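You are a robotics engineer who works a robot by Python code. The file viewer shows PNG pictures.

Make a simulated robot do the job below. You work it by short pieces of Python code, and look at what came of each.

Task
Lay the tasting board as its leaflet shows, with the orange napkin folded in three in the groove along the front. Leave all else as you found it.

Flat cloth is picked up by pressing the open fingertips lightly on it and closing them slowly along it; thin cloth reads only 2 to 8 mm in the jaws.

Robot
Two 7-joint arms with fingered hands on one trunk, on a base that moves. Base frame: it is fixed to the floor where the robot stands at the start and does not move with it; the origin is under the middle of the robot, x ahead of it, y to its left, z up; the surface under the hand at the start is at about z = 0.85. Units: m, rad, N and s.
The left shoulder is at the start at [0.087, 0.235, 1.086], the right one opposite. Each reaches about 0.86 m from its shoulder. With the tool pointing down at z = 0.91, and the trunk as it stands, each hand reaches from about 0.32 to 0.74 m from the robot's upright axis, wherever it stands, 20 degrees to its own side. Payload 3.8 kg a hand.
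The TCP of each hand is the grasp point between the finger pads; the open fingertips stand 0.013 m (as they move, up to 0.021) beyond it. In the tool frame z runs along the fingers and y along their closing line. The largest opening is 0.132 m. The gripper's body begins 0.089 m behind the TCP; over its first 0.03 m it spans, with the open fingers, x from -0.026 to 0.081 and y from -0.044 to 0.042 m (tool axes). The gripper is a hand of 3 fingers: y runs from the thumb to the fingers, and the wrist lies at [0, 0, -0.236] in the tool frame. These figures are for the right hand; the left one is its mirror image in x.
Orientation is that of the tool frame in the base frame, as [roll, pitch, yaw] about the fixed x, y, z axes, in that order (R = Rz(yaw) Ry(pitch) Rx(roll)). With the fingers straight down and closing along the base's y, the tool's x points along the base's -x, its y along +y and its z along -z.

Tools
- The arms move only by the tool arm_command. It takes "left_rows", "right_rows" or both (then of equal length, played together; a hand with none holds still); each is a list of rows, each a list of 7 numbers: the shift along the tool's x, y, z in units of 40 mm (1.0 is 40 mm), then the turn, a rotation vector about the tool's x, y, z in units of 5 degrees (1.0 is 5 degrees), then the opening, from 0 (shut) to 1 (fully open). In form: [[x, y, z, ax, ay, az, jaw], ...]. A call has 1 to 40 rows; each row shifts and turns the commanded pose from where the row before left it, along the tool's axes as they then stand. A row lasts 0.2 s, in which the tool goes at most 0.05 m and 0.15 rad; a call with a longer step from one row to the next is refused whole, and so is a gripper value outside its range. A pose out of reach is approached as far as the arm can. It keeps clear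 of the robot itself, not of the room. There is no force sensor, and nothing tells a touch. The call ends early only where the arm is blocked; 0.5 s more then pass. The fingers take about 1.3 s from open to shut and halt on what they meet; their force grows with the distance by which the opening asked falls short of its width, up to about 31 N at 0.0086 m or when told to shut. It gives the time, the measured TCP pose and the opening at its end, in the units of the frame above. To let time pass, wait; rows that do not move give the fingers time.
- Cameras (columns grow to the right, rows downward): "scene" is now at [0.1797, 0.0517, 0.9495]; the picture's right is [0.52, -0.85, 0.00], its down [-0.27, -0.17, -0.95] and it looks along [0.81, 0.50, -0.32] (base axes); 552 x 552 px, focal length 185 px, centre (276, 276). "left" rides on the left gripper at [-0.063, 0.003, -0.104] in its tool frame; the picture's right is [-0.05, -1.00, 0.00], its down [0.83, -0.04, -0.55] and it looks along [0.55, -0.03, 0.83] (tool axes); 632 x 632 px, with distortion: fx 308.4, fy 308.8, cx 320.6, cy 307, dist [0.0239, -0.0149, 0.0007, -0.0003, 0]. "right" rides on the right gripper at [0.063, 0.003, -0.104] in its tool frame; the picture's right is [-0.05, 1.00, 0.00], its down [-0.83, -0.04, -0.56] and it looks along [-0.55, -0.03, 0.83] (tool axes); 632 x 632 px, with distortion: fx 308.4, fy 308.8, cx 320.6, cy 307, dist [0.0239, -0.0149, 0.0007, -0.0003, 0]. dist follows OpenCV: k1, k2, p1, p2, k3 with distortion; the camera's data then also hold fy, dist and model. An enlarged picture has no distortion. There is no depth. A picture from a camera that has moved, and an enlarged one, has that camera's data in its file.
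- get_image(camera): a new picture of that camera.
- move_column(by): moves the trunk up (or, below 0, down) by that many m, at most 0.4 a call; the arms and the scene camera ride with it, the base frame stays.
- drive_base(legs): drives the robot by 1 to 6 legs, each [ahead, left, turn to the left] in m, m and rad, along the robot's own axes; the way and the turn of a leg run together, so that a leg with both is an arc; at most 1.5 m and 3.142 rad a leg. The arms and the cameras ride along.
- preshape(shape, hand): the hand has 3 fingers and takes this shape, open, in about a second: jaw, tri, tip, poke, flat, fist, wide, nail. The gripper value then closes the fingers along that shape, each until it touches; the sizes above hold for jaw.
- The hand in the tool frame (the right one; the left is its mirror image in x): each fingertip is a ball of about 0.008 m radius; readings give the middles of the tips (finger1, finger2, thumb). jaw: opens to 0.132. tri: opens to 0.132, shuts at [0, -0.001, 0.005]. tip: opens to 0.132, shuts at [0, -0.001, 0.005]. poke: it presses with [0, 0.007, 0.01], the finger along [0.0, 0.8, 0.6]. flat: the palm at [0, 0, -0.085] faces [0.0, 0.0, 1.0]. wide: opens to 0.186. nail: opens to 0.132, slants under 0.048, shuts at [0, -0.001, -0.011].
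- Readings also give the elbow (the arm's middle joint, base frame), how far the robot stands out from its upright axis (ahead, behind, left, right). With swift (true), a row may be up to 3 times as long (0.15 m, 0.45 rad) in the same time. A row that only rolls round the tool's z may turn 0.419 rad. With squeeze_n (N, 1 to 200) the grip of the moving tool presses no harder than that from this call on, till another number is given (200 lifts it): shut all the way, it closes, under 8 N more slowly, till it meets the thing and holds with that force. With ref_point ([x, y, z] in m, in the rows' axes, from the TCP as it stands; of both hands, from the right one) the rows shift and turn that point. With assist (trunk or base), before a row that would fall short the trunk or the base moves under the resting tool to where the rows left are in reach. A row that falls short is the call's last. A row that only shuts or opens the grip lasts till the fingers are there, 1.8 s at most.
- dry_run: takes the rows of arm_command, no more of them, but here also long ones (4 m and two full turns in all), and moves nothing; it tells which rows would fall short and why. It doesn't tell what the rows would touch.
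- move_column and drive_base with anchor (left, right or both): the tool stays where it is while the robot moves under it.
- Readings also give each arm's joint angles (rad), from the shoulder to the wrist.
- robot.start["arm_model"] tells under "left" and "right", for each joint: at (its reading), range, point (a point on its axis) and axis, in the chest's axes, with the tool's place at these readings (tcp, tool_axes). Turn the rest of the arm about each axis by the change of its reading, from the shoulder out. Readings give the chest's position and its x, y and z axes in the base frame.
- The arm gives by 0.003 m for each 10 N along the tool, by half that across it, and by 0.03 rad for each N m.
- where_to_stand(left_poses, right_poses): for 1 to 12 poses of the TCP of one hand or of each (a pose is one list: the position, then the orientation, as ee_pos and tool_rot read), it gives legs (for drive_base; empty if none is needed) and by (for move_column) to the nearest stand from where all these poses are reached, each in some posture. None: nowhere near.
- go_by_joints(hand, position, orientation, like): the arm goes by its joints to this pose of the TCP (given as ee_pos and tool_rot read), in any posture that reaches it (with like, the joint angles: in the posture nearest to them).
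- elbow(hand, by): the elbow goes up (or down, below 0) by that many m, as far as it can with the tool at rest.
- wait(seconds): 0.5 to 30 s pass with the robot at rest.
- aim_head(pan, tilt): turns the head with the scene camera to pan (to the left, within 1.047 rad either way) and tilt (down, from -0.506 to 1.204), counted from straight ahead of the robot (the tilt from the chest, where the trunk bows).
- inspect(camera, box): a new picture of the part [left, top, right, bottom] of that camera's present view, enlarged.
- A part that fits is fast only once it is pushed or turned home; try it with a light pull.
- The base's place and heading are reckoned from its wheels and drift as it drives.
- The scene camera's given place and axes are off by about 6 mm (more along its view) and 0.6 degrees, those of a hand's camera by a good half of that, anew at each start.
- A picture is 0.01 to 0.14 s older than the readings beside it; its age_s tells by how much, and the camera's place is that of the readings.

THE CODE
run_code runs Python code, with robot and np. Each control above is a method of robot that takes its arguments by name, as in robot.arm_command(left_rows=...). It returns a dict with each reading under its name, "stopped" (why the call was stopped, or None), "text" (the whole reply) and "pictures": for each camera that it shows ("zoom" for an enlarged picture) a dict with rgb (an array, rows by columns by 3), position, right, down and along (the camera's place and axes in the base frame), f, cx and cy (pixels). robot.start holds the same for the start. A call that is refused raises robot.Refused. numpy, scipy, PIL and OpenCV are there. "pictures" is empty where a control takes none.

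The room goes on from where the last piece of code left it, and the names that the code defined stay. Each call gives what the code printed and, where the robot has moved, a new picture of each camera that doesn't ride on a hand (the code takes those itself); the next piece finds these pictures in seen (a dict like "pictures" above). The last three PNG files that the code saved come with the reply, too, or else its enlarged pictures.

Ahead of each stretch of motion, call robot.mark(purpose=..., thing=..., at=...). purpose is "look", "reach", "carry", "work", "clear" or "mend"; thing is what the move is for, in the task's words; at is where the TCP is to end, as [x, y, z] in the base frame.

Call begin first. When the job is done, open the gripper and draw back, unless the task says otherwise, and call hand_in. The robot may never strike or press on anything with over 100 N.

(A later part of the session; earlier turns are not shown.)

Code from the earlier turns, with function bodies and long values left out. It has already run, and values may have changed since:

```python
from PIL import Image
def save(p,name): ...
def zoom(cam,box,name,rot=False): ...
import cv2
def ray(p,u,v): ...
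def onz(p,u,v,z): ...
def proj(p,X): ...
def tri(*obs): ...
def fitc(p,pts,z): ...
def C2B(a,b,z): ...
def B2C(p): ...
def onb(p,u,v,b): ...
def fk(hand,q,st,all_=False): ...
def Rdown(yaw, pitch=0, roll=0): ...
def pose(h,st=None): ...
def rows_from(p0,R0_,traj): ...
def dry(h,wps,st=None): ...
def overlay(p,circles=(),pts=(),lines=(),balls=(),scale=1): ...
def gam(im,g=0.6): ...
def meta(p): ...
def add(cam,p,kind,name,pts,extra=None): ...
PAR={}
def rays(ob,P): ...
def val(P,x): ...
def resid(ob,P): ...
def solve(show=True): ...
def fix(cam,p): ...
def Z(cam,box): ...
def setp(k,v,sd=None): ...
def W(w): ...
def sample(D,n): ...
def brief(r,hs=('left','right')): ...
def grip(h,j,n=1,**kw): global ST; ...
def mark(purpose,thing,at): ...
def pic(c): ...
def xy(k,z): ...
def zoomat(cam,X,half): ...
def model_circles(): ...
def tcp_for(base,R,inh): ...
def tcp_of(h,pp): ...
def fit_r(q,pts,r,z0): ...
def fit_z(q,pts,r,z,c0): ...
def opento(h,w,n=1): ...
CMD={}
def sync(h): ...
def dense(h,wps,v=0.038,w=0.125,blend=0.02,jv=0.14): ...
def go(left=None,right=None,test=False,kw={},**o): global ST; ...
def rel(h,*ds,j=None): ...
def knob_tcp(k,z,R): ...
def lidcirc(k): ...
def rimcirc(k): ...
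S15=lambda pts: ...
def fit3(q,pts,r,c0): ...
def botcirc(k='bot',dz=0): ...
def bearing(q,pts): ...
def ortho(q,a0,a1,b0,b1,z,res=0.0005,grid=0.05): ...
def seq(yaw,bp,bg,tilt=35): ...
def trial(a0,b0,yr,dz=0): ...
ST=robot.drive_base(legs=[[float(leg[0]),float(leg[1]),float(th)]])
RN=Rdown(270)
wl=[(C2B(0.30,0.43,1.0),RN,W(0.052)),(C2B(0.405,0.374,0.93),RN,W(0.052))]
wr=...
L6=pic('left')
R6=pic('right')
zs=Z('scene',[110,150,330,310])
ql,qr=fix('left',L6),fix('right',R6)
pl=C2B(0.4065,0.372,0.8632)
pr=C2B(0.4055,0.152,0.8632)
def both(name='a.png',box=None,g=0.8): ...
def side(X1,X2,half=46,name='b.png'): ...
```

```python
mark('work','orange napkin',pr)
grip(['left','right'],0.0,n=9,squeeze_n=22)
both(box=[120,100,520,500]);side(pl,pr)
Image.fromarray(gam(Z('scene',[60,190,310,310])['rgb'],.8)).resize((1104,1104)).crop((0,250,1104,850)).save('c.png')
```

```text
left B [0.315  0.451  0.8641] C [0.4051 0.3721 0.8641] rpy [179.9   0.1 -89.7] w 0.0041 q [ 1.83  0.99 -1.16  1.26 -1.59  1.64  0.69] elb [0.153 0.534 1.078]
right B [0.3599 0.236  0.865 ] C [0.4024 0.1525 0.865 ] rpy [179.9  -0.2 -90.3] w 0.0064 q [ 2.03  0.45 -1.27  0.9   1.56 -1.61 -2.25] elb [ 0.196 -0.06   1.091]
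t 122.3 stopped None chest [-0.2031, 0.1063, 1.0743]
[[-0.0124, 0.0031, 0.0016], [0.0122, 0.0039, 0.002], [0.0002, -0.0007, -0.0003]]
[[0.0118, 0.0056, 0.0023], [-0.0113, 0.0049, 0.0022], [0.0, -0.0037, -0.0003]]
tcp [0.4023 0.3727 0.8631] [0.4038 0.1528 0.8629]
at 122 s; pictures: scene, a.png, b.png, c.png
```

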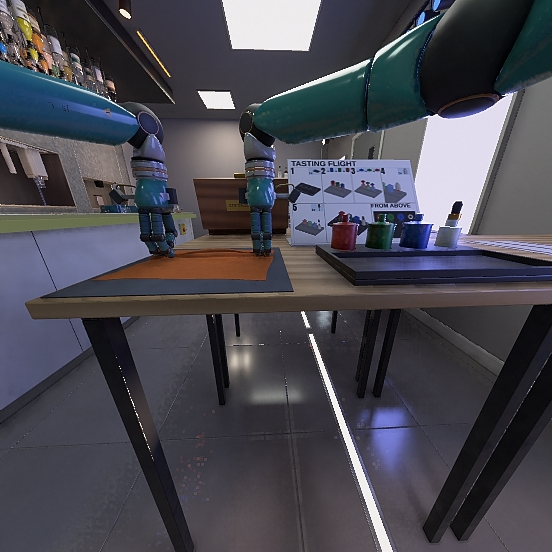

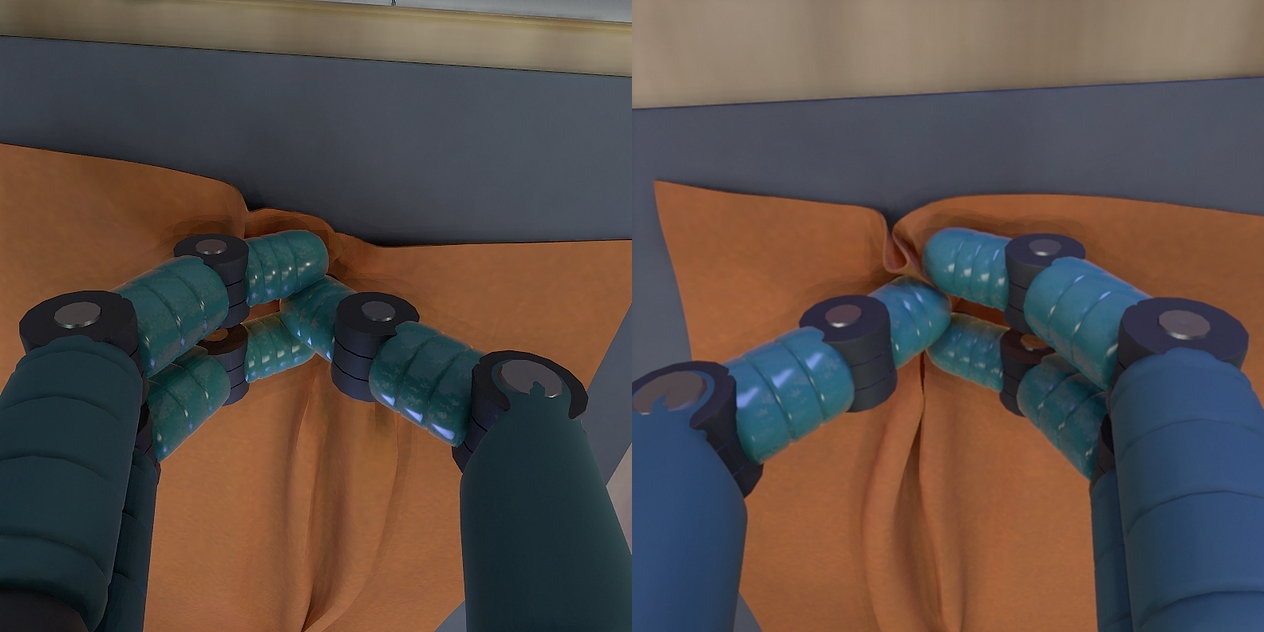

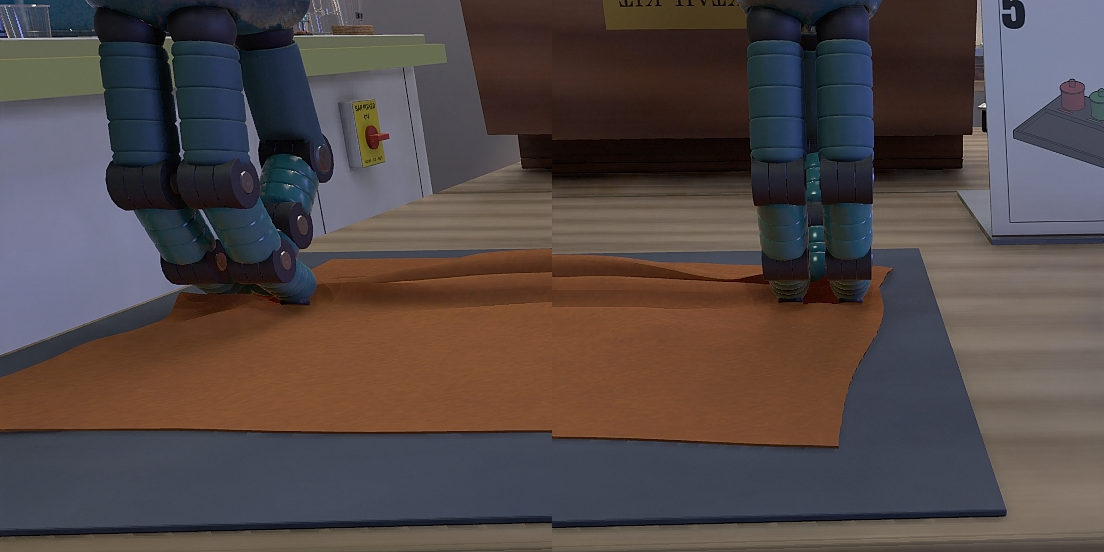

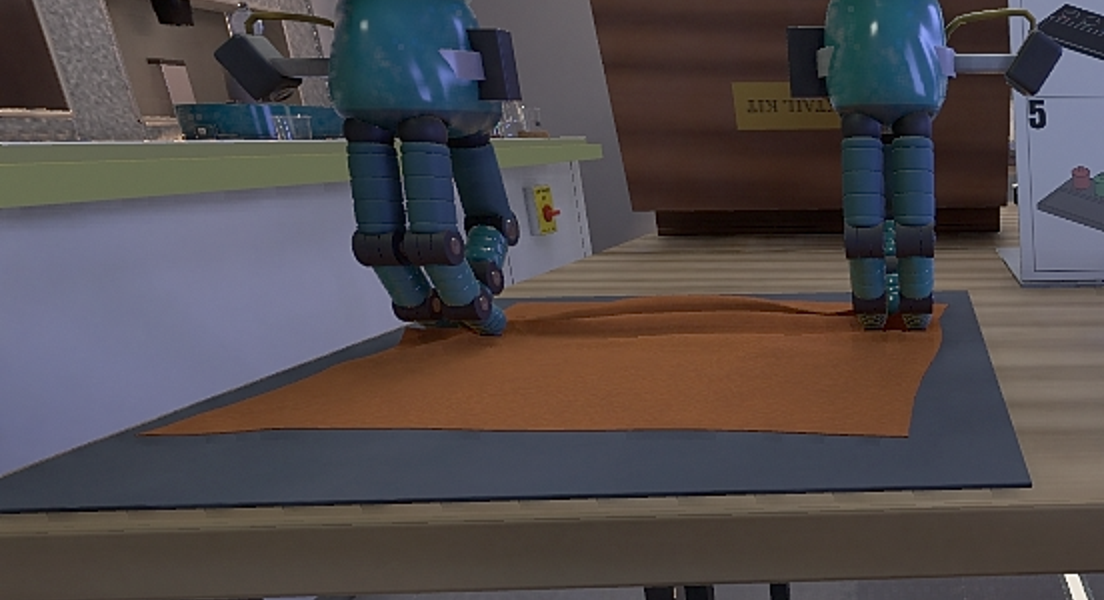

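```python
both('a.png',box=[245,205,385,345],g=0.65)
print(ST['text'])
```

```text
tcp [0.4023 0.3727 0.8631] [0.4038 0.1528 0.8629]
time: 122.3
left_ee_pos: [0.315, 0.451, 0.8641]
left_tool_rot: [3.139, 0.002, -1.348]
left_gripper_width: 0.0041
left_shape: jaw
left_fingertips: [[-0.0124, 0.0031, 0.0016], [0.0122, 0.0039, 0.002], [0.0002, -0.0007, -0.0003]]
left_joint angles: [1.833, 0.986, -1.157, 1.262, -1.59, 1.637, 0.686]
left_elbow: [0.0339, 0.5543, 1.0777]
right_ee_pos: [0.3599, 0.236, 0.865]
right_tool_rot: [3.139, -0.004, -1.357]
right_gripper_width: 0.0064
right_shape: jaw
right_fingertips: [[0.0118, 0.0056, 0.0023], [-0.0113, 0.0049, 0.0022], [0.0, -0.0037, -0.0003]]
right_joint angles: [2.033, 0.449, -1.269, 0.897, 1.562, -1.613, -2.248]
right_elbow: [0.2047, -0.0158, 1.0907]
left joints allow a turn about the tool's z of: [3.665, -2.269]
right joints allow a turn about the tool's z of: [5.236, -0.698]
trunk travel left (down, up): [-0.377, 0.105]
robot x, y, heading: [-0.2436, 0.1006, 0.218]
stands out: [0.676, 0.28, 0.456, 0.302]
chest position: [-0.2031, 0.1063, 1.0743]
chest axes: [[0.8716, 0.1954, -0.4496], [-0.2188, 0.9758, 0.0], [0.4387, 0.0983, 0.8932]]
head pan, tilt: [-0.049, 0.321]
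at 122 s; pictures: a.png
```

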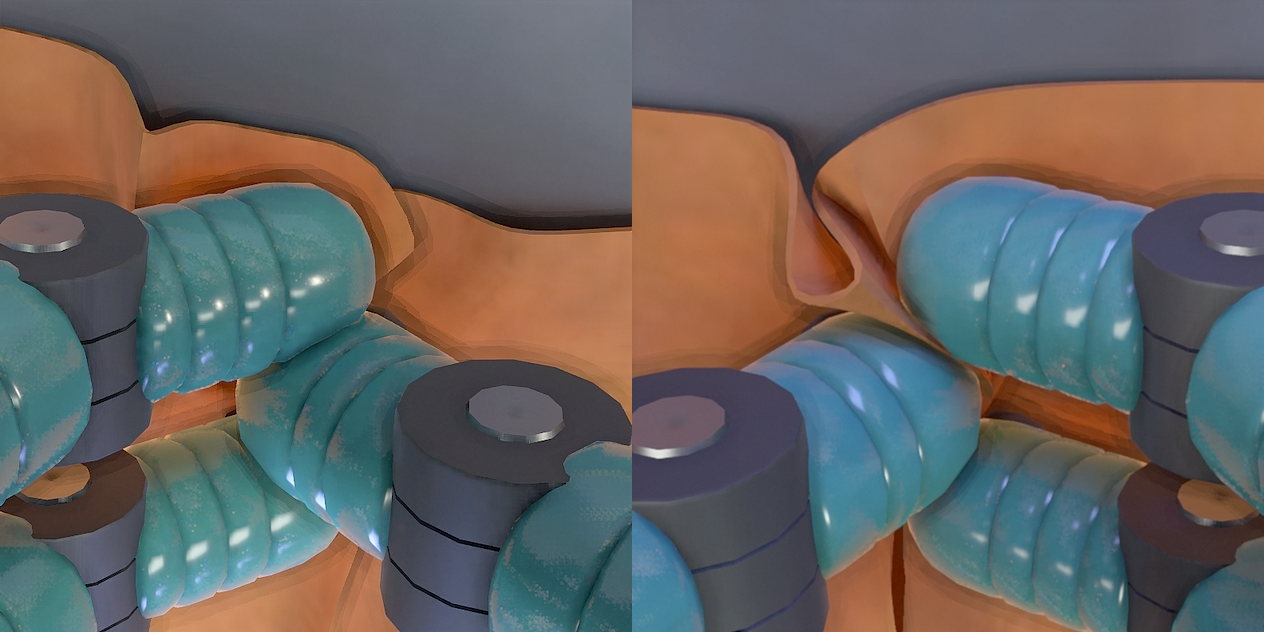

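```python
mark('carry','orange napkin',C2B(0.235,-0.25,0.89))
go(left=rel('left',[0,0,0.03]),right=rel('right',[0,0,0.03]),v=0.007,blend=0.004)
print(ST['left_fingertips'],ST['right_fingertips'])
both(box=[120,100,520,500]);side(CMD['left'][0],CMD['right'][0])
```

```text
left B [0.3168 0.4518 0.891 ] C [0.4071 0.3725 0.891 ] rpy [179.9   0.1 -89.7] w 0.0001 q [ 1.88  0.99 -1.14  1.25 -1.57  1.69  0.68] elb [0.158 0.536 1.095]
right B [0.3621 0.237  0.8934] C [0.4048 0.153  0.8934] rpy [179.7  -0.2 -90.1] w 0.0022 q [ 2.08  0.45 -1.24  0.88  1.57 -1.66 -2.26] elb [ 0.193 -0.056  1.105]
t 124.4 stopped None chest [-0.2035, 0.1083, 1.0731]
 off left [ 0.0005  0.0006 -0.0022]
 off right [-0.0009  0.0008  0.0002]
[[-0.0119, -0.0036, 0.0018], [0.0125, -0.0029, 0.0017], [-0.0003, 0.0049, -0.001]] [[0.0113, 0.0045, 0.0037], [-0.0121, 0.0052, 0.0032], [0.0001, -0.0043, 0.0011]]
tcp [0.4043 0.3733 0.8915] [0.4036 0.154  0.8935]
at 125 s; pictures: scene, a.png, b.png
```

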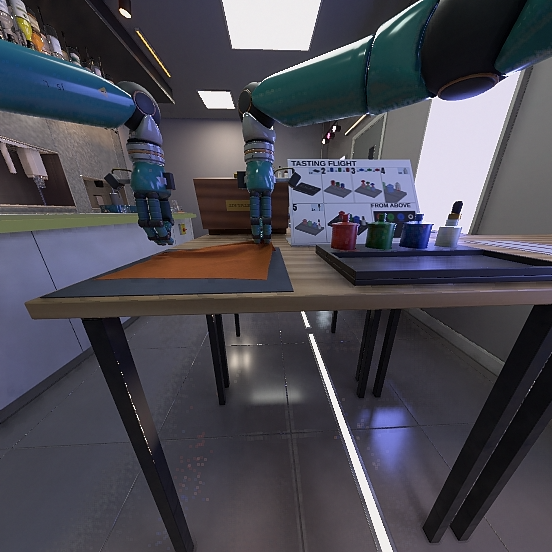

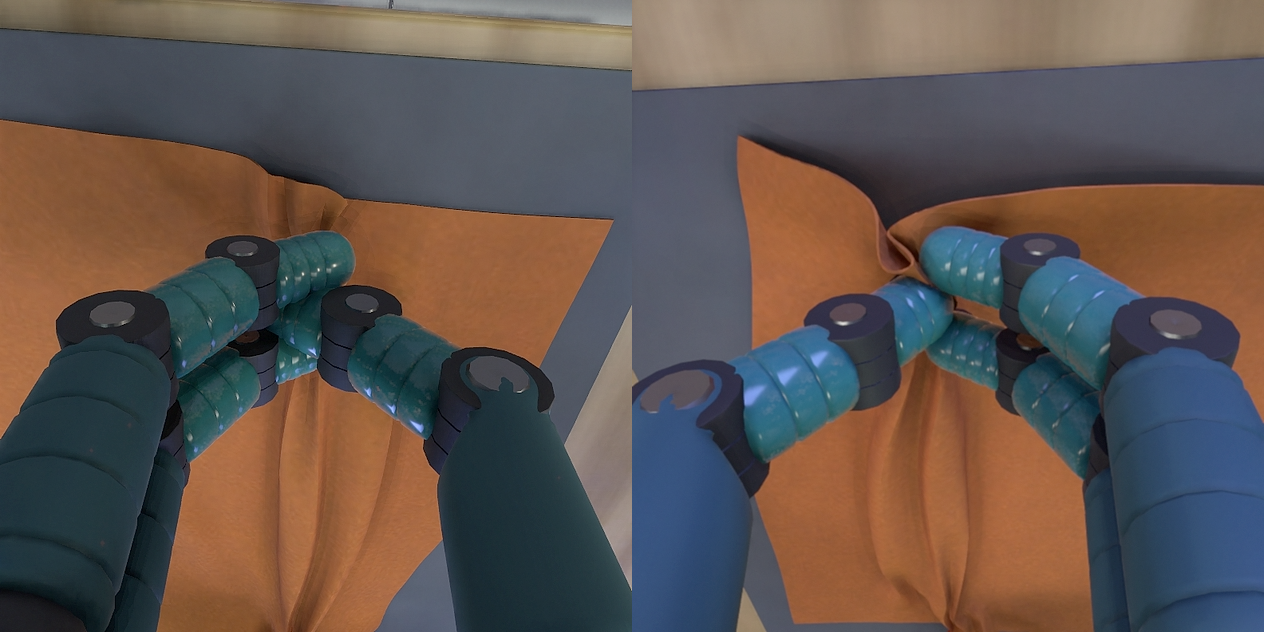

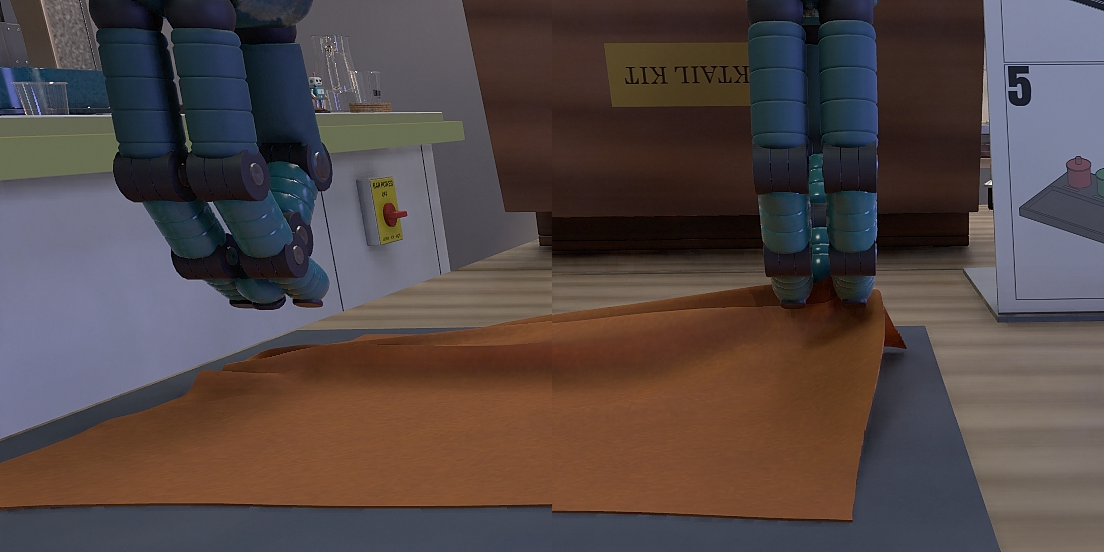

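```python
L7=pic('left');R7=pic('right')
Image.fromarray(np.hstack([ortho(fix('left',L7),0.18,0.55,0.09,0.46,0.853),ortho(fix('right',R7),0.18,0.55,0.09,0.46,0.853)])).save('a.png')
both('b.png',box=[235,170,405,340],g=0.65)
both('c.png',box=[200,330,440,570],g=0.75)
```

```text
tcp [0.4043 0.3733 0.8913] [0.4036 0.154  0.8932]
tcp [0.4043 0.3733 0.8913] [0.4036 0.154  0.8932]
at 130 s; pictures: a.png, b.png, c.png
```

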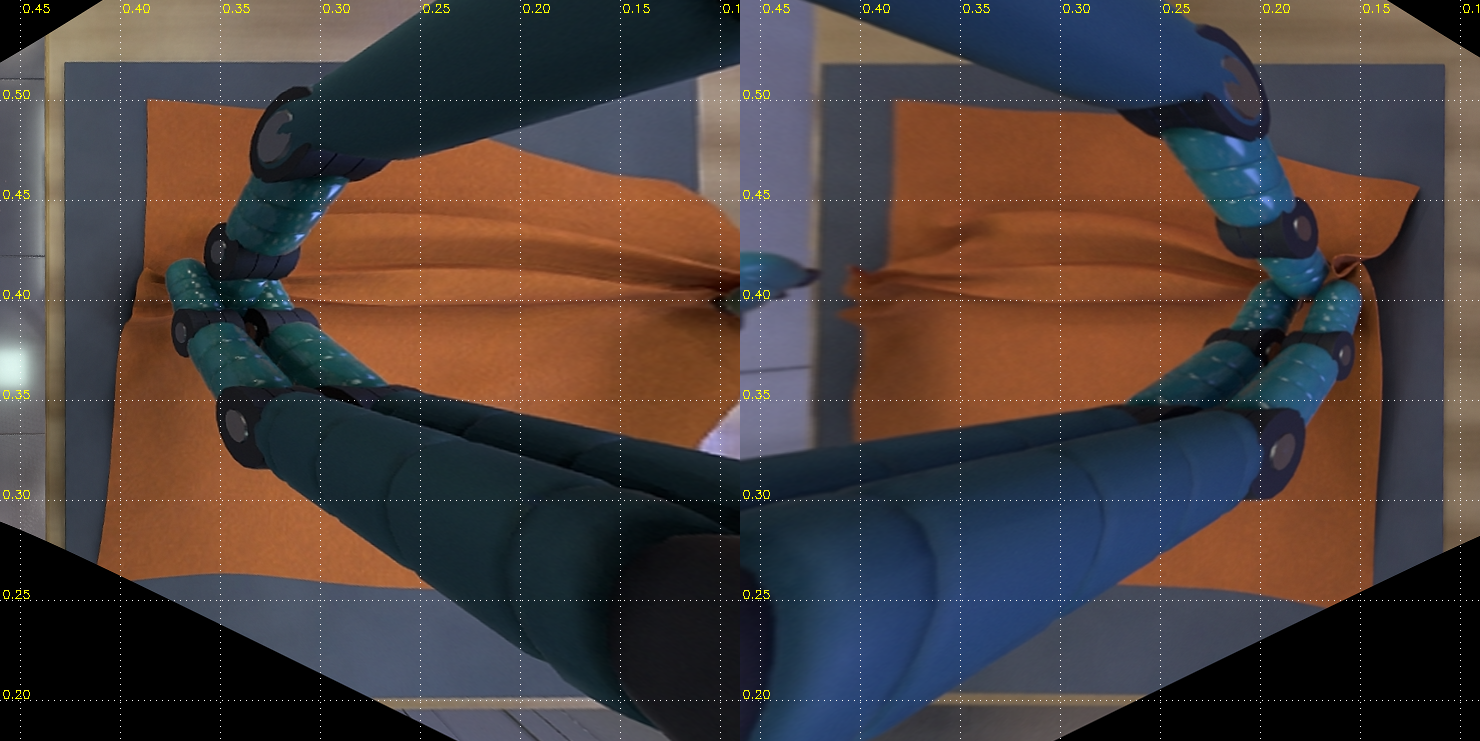

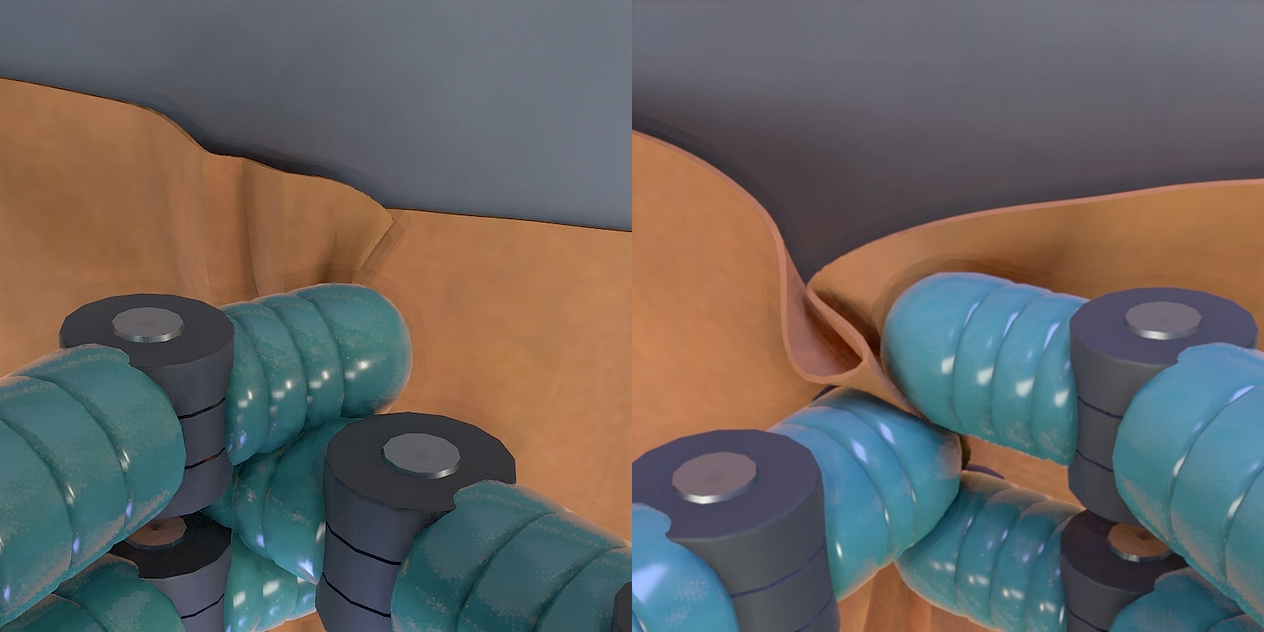

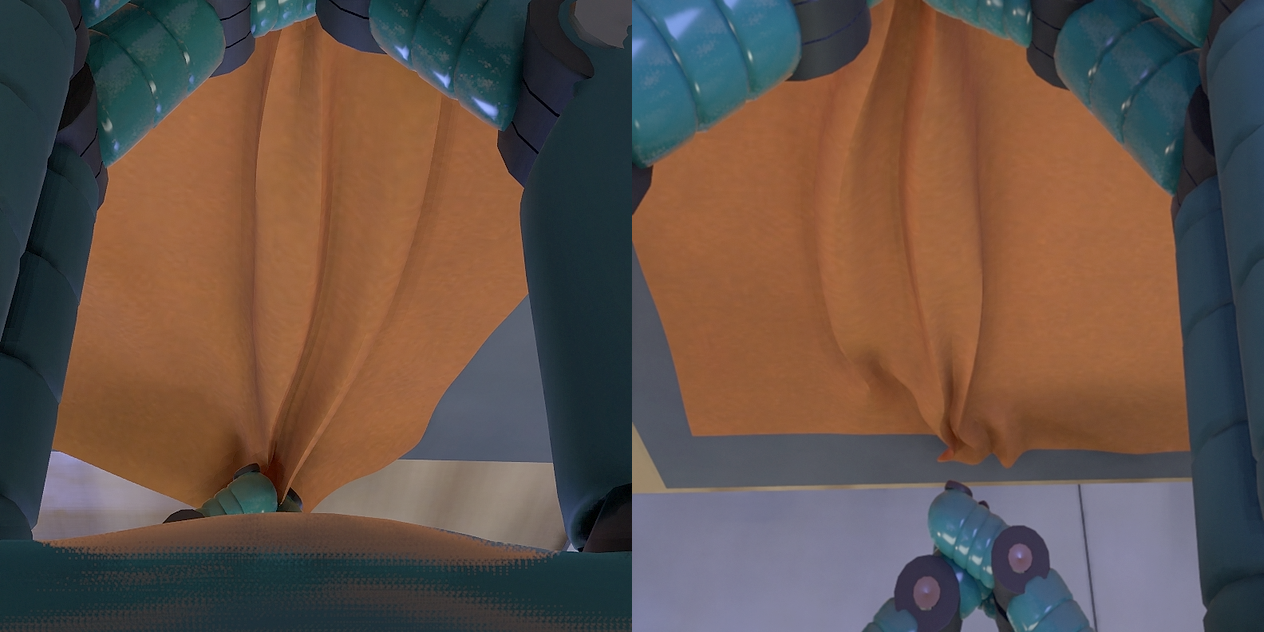

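```python
RLp=Rdown(270,pitch=1.8)
pl=C2B(0.4215,0.368,0.8625)
mark('mend','orange napkin',pl)
go(left=[(np.r_[pl[:2],0.888],RLp,W(0.033)),(pl,RLp,W(0.033))],v=0.009,blend=0.004,jv=0.08)
print(ST['left_fingertips'])
a=Z('left',[200,160,440,400]);b=Z('right',[250,440,390,580]);Image.fromarray(gam(np.hstack([a['rgb'],b['rgb']]),.7)).save('a.png')
side(CMD['left'][0],CMD['right'][0])
```

```text
left B [0.333  0.4514 0.8666] C [0.4228 0.3686 0.8666] rpy [178.9   0.1 -90.1] w 0.0331 q [ 1.86  0.92 -1.16  1.13 -1.59  1.66  0.61] elb [0.166 0.514 1.08 ]
t 136.7 stopped None chest [-0.2032, 0.1053, 1.0748]
 off left [0.0011 0.0009 0.0041]
[[-0.0122, 0.0238, 0.0053], [0.0115, 0.0244, 0.005], [0.0002, -0.0244, 0.0027]]
at 137 s; pictures: scene, a.png, b.png
```

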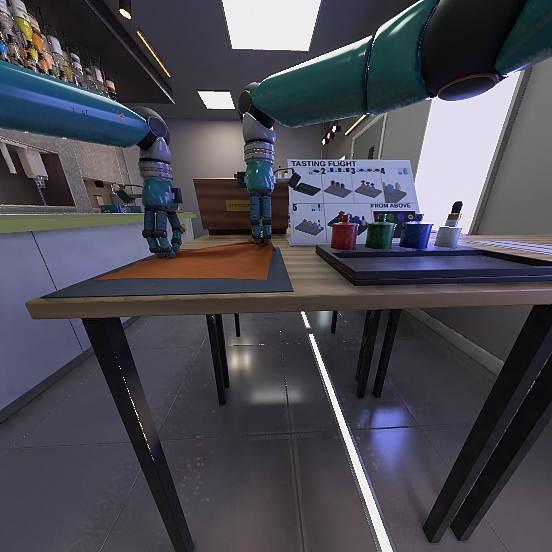

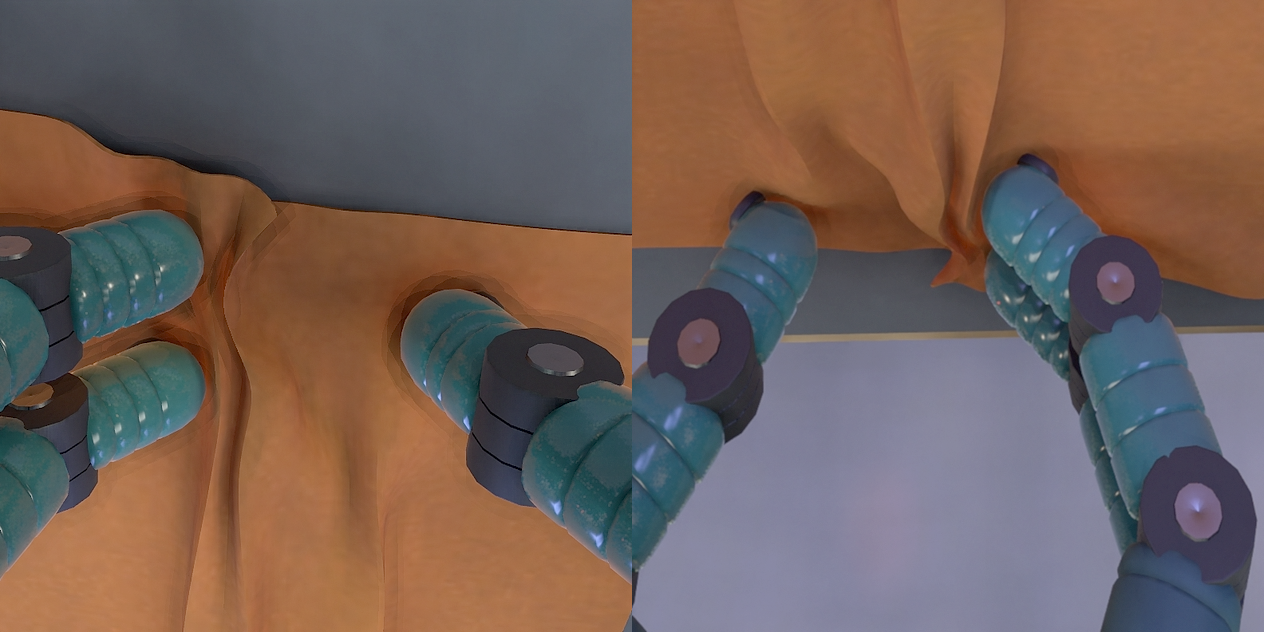

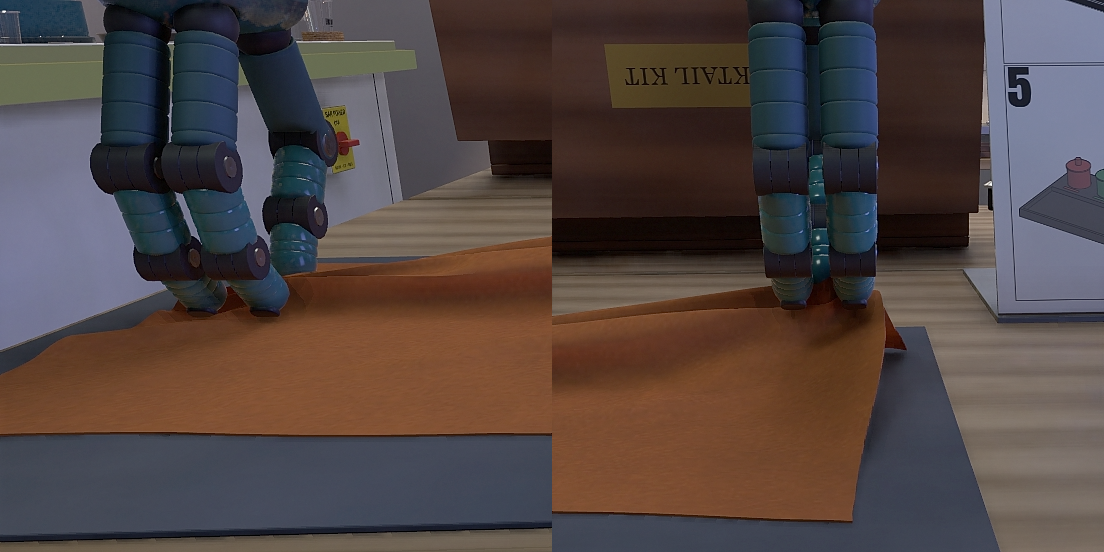

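```python
grip('left',0.0,n=6,squeeze_n=22)
a=Z('left',[200,160,440,400]);b=Z('right',[250,440,390,580]);Image.fromarray(gam(np.hstack([a['rgb'],b['rgb']]),.7)).save('a.png')
side(CMD['left'][0],CMD['right'][0]);print(ST['right_fingertips'],ST['right_gripper_width'])
```

```text
left B [0.33   0.4516 0.8653] C [0.4199 0.3695 0.8653] rpy [178.2   0.1 -90.1] w 0.0068 q [ 1.86  0.92 -1.17  1.11 -1.59  1.66  0.61] elb [0.169 0.512 1.081]
t 139.8 stopped None chest [-0.203, 0.1053, 1.0748]
[[-0.0121, 0.0053, 0.0031], [0.0124, 0.0077, 0.0027], [-0.0001, -0.004, 0.0004]]
[[0.0113, 0.0045, 0.0037], [-0.0121, 0.0052, 0.0032], [0.0001, -0.0043, 0.0011]] 0.0022
at 141 s; pictures: scene, a.png, b.png
```

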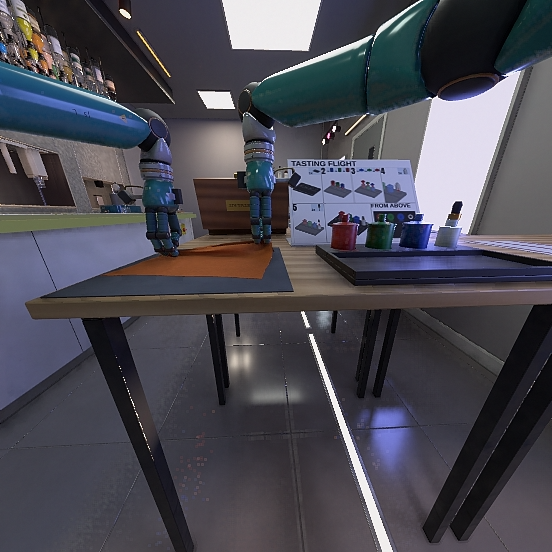

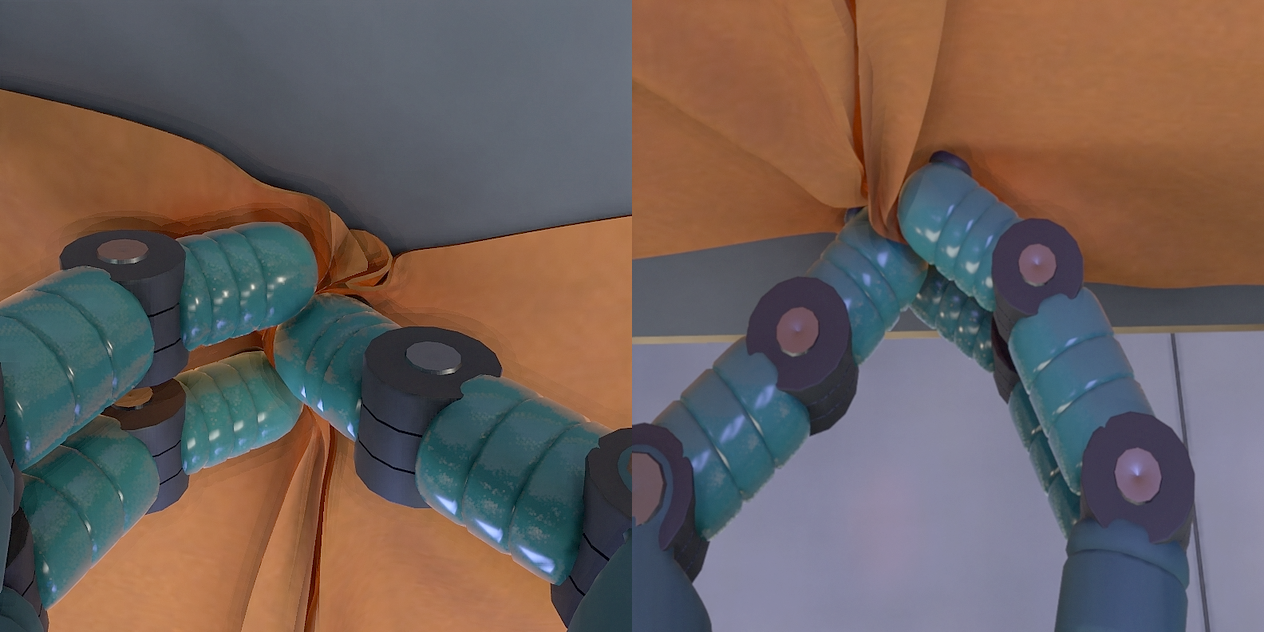

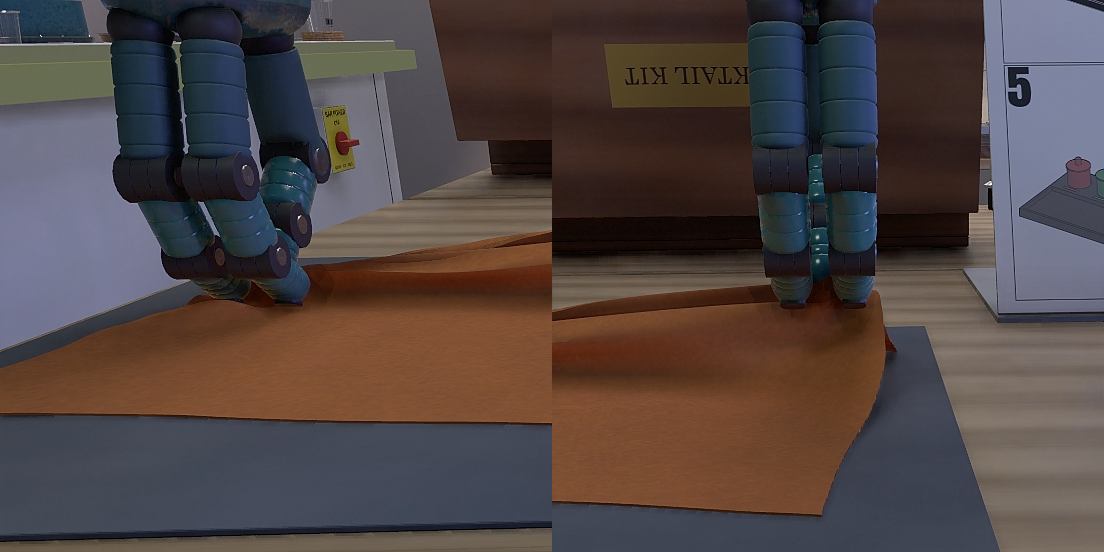

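```python
mark('carry','orange napkin',C2B(0.235,-0.25,0.89))
go(left=[(C2B(0.418,0.368,0.893),RN),(C2B(0.385,0.368,0.955),RN)],right=[(C2B(0.404,0.152,0.90),RN),(C2B(0.385,0.152,0.955),RN)],v=0.01,blend=0.006)
print(ST['left_fingertips'],ST['right_fingertips'])
both('a.png')
Image.fromarray(gam(Z('scene',[80,130,310,310])['rgb'],.8)).resize((1104,1104),Image.LANCZOS).crop((0,100,1104,1000)).save('b.png')
```

```text
left B [0.2954 0.4426 0.9538] C [0.3842 0.3682 0.9538] rpy [179.7   0.1 -90.3] w 0.0 q [ 1.96  1.04 -1.1   1.32 -1.51  1.8   0.73] elb [0.154 0.54  1.12 ]
right B [0.3424 0.2323 0.9563] C [0.3846 0.1527 0.9563] rpy [179.7  -0.2 -90.3] w 0.0022 q [ 2.16  0.51 -1.22  0.98  1.64 -1.75 -2.18] elb [ 0.19  -0.069  1.137]
t 143.7 stopped None chest [-0.2031, 0.1067, 1.0751]
 off left [-0.0008 -0.     -0.0012]
 off right [-0.0006  0.0006  0.0013]
[[-0.0111, -0.0031, 0.0004], [0.0117, 0.0073, 0.0049], [0.0004, -0.0016, 0.0017]] [[0.0113, 0.0045, 0.0037], [-0.0121, 0.0052, 0.0032], [0.0001, -0.0043, 0.0011]]
tcp [0.3814 0.3688 0.9538] [0.3823 0.1522 0.9542]
at 145 s; pictures: scene, a.png, b.png
```

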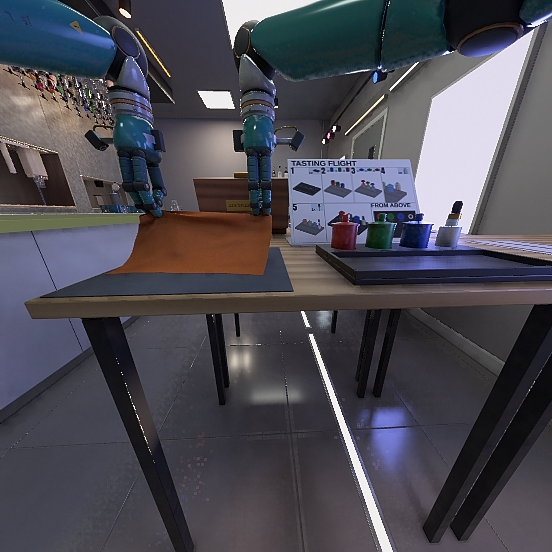

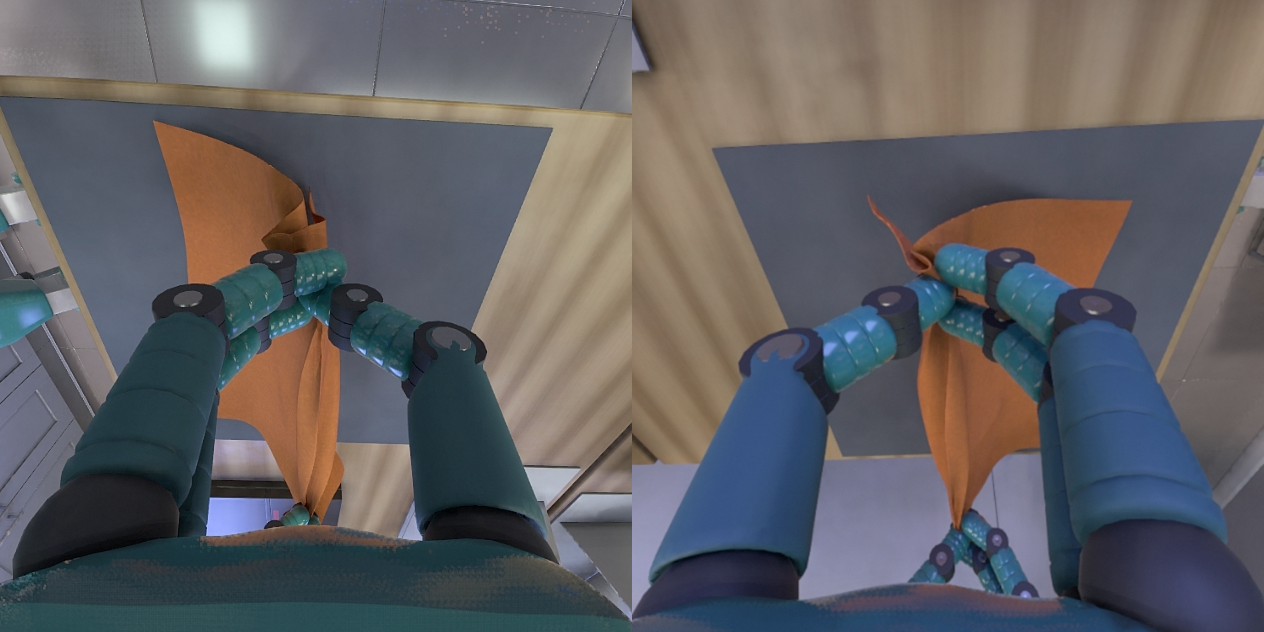

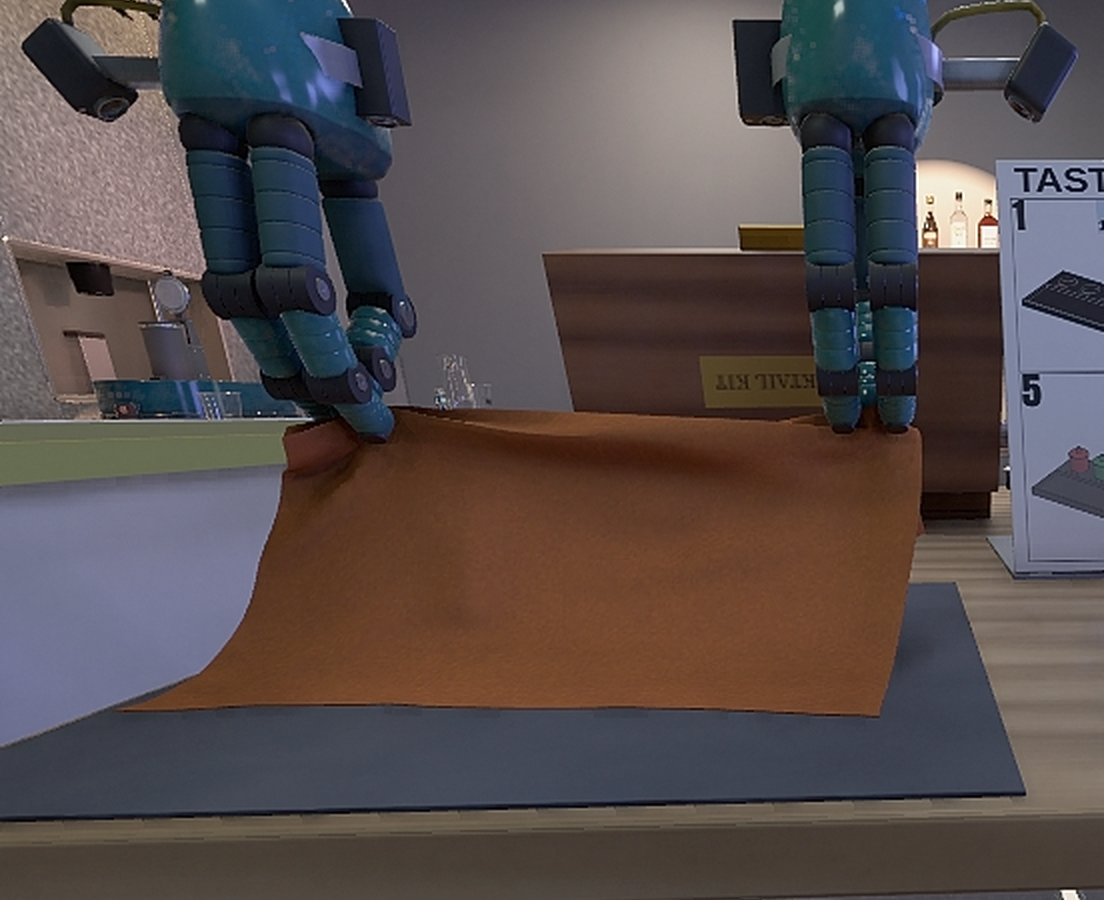

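```python
both('a.png',box=[220,160,420,360],g=0.7)
both('b.png',box=[210,320,430,540],g=0.7)
side(CMD['left'][0]-[0,0,0.01],CMD['right'][0]-[0,0,0.01],name='c.png')
r=robot.dry_run(left_rows=[[0,0,0,0,0,0,0]]);print(r['text'])
```

```text
tcp [0.3815 0.3689 0.9534] [0.3824 0.1522 0.954 ]
tcp [0.3815 0.3689 0.9534] [0.3824 0.1522 0.954 ]
every row is in reach
left fingertips at the last pose, as now bent (base frame): [[0.297, 0.456, 0.954], [0.291, 0.43, 0.949], [0.297, 0.443, 0.954]]
at 146 s; pictures: scene, a.png, b.png, c.png
```

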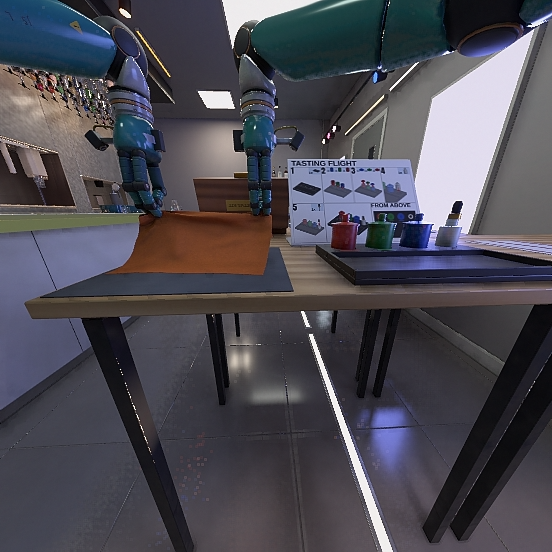

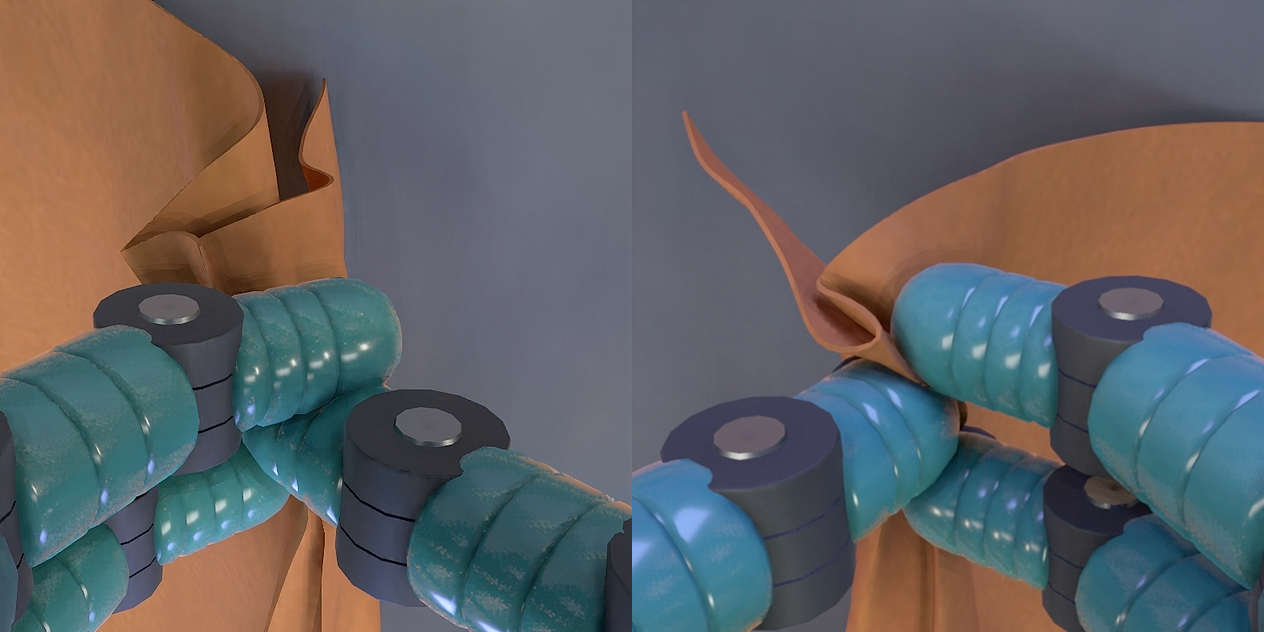

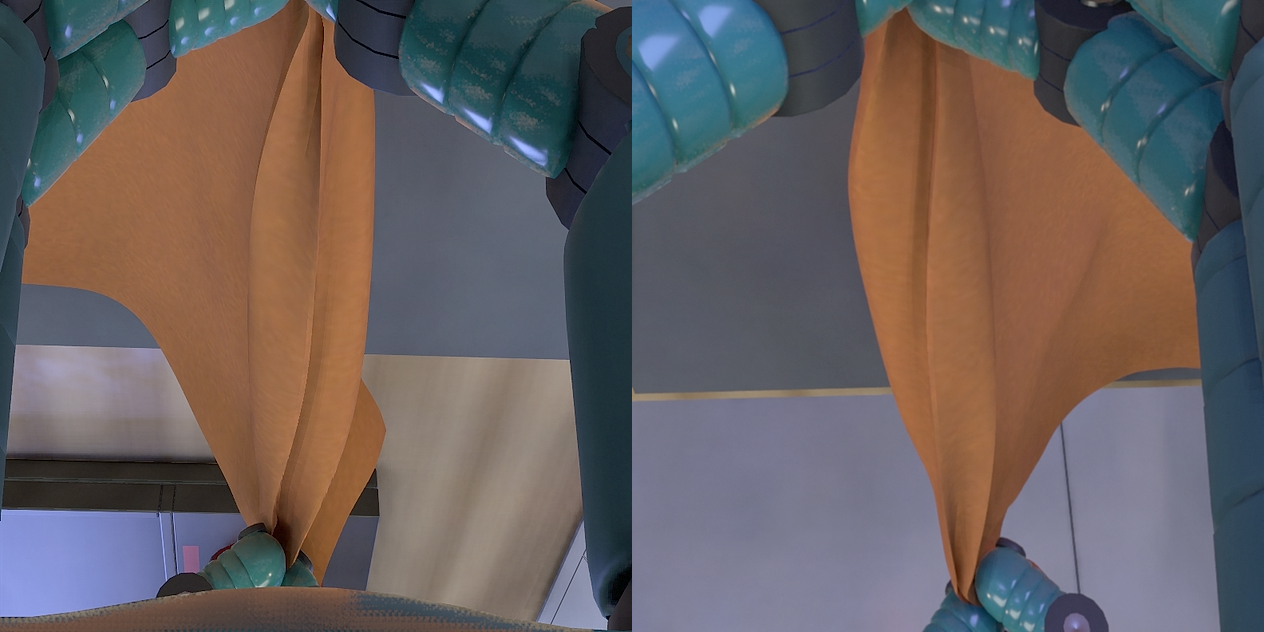

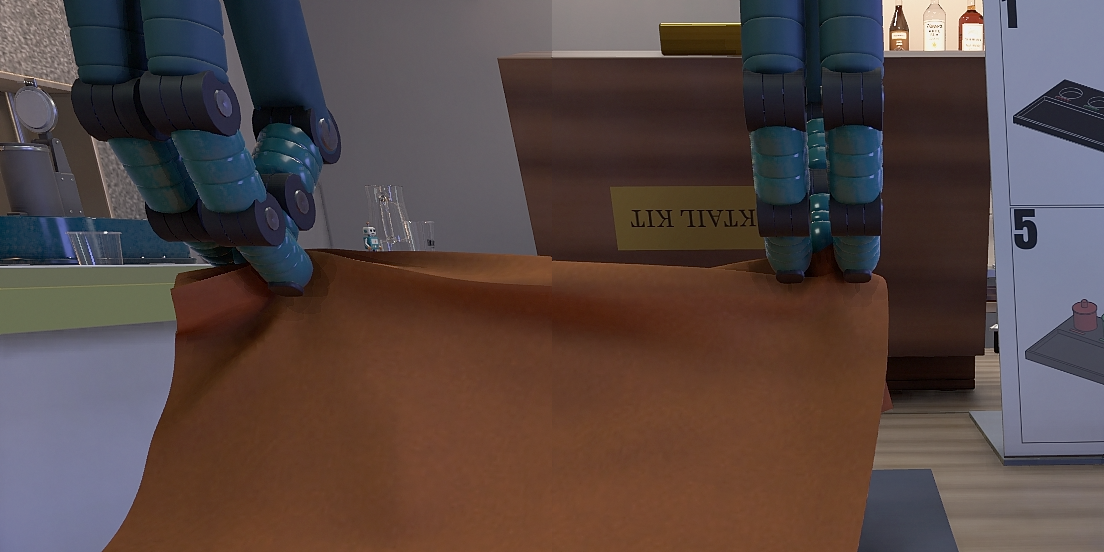

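```python
def two(pts,pitch=0,bl=0.108):
    f=lambda s:[(C2B(x[0],x[1]+s*bl,x[2]),Rdown(270,pitch=x[3] if len(x)>3 else pitch)) for x in pts]
    return dict(left=f(1),right=f(-1))
path=two([(0.33,0.26,1.02),(0.28,0.22,1.058),(0.24,-0.10,1.058),(0.236,-0.142,1.046)])
go(**path,v=0.02,blend=0.03,test=True)
go(**path,v=0.02,blend=0.03)
print(ST['left_fingertips'],ST['right_fingertips'])
both('a.png')
zs=Z('scene',[300,100,552,330]);Image.fromarray(gam(zs['rgb'],.8)).resize((1104,1104),Image.LANCZOS).save('b.png')
```

```text
34 rows every row is in reach
left fingertips at the last pose, as now bent (base frame): [[0.239, 0.031, 1.045], [0.232, 0.005, 1.04], [0.238, 0.019, 1.045]]
right fingertips at the last pose, as now bent (base frame): [[0.281, -0.205, 1.043], [0.276, -0.182, 1.043], [0.287, -0.192, 1.045]]
left B [0.237  0.0192 1.0457] C [ 0.2355 -0.0326  1.0457] rpy [180.    0.1 -90.2] w 0.0 q [ 2.5   0.18 -1.29  0.91 -1.22  1.76  1.31] elb [0.133 0.241 1.214]
right B [ 0.284  -0.1931  1.0454] C [ 0.2355 -0.25    1.0454] rpy [179.7  -0.2 -90.3] w 0.0022 q [ 2.01  1.73 -1.1   1.74  1.91 -1.9  -2.57] elb [-0.014 -0.375  1.175]
t 153.5 stopped None chest [-0.2046, 0.1068, 1.0795]
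 off left [-0.0008  0.0013 -0.0003]
 off right [-0.0005 -0.0001 -0.0006]
[[-0.0111, -0.0031, 0.0004], [0.0123, 0.0077, 0.0055], [0.0004, 0.0001, 0.0]] [[0.0113, 0.0045, 0.0037], [-0.0121, 0.0052, 0.0032], [0.0001, -0.0043, 0.0011]]
tcp [ 0.2336 -0.0312  1.0432] [ 0.2343 -0.2495  1.0462]
at 154 s; pictures: scene, a.png, b.png
```

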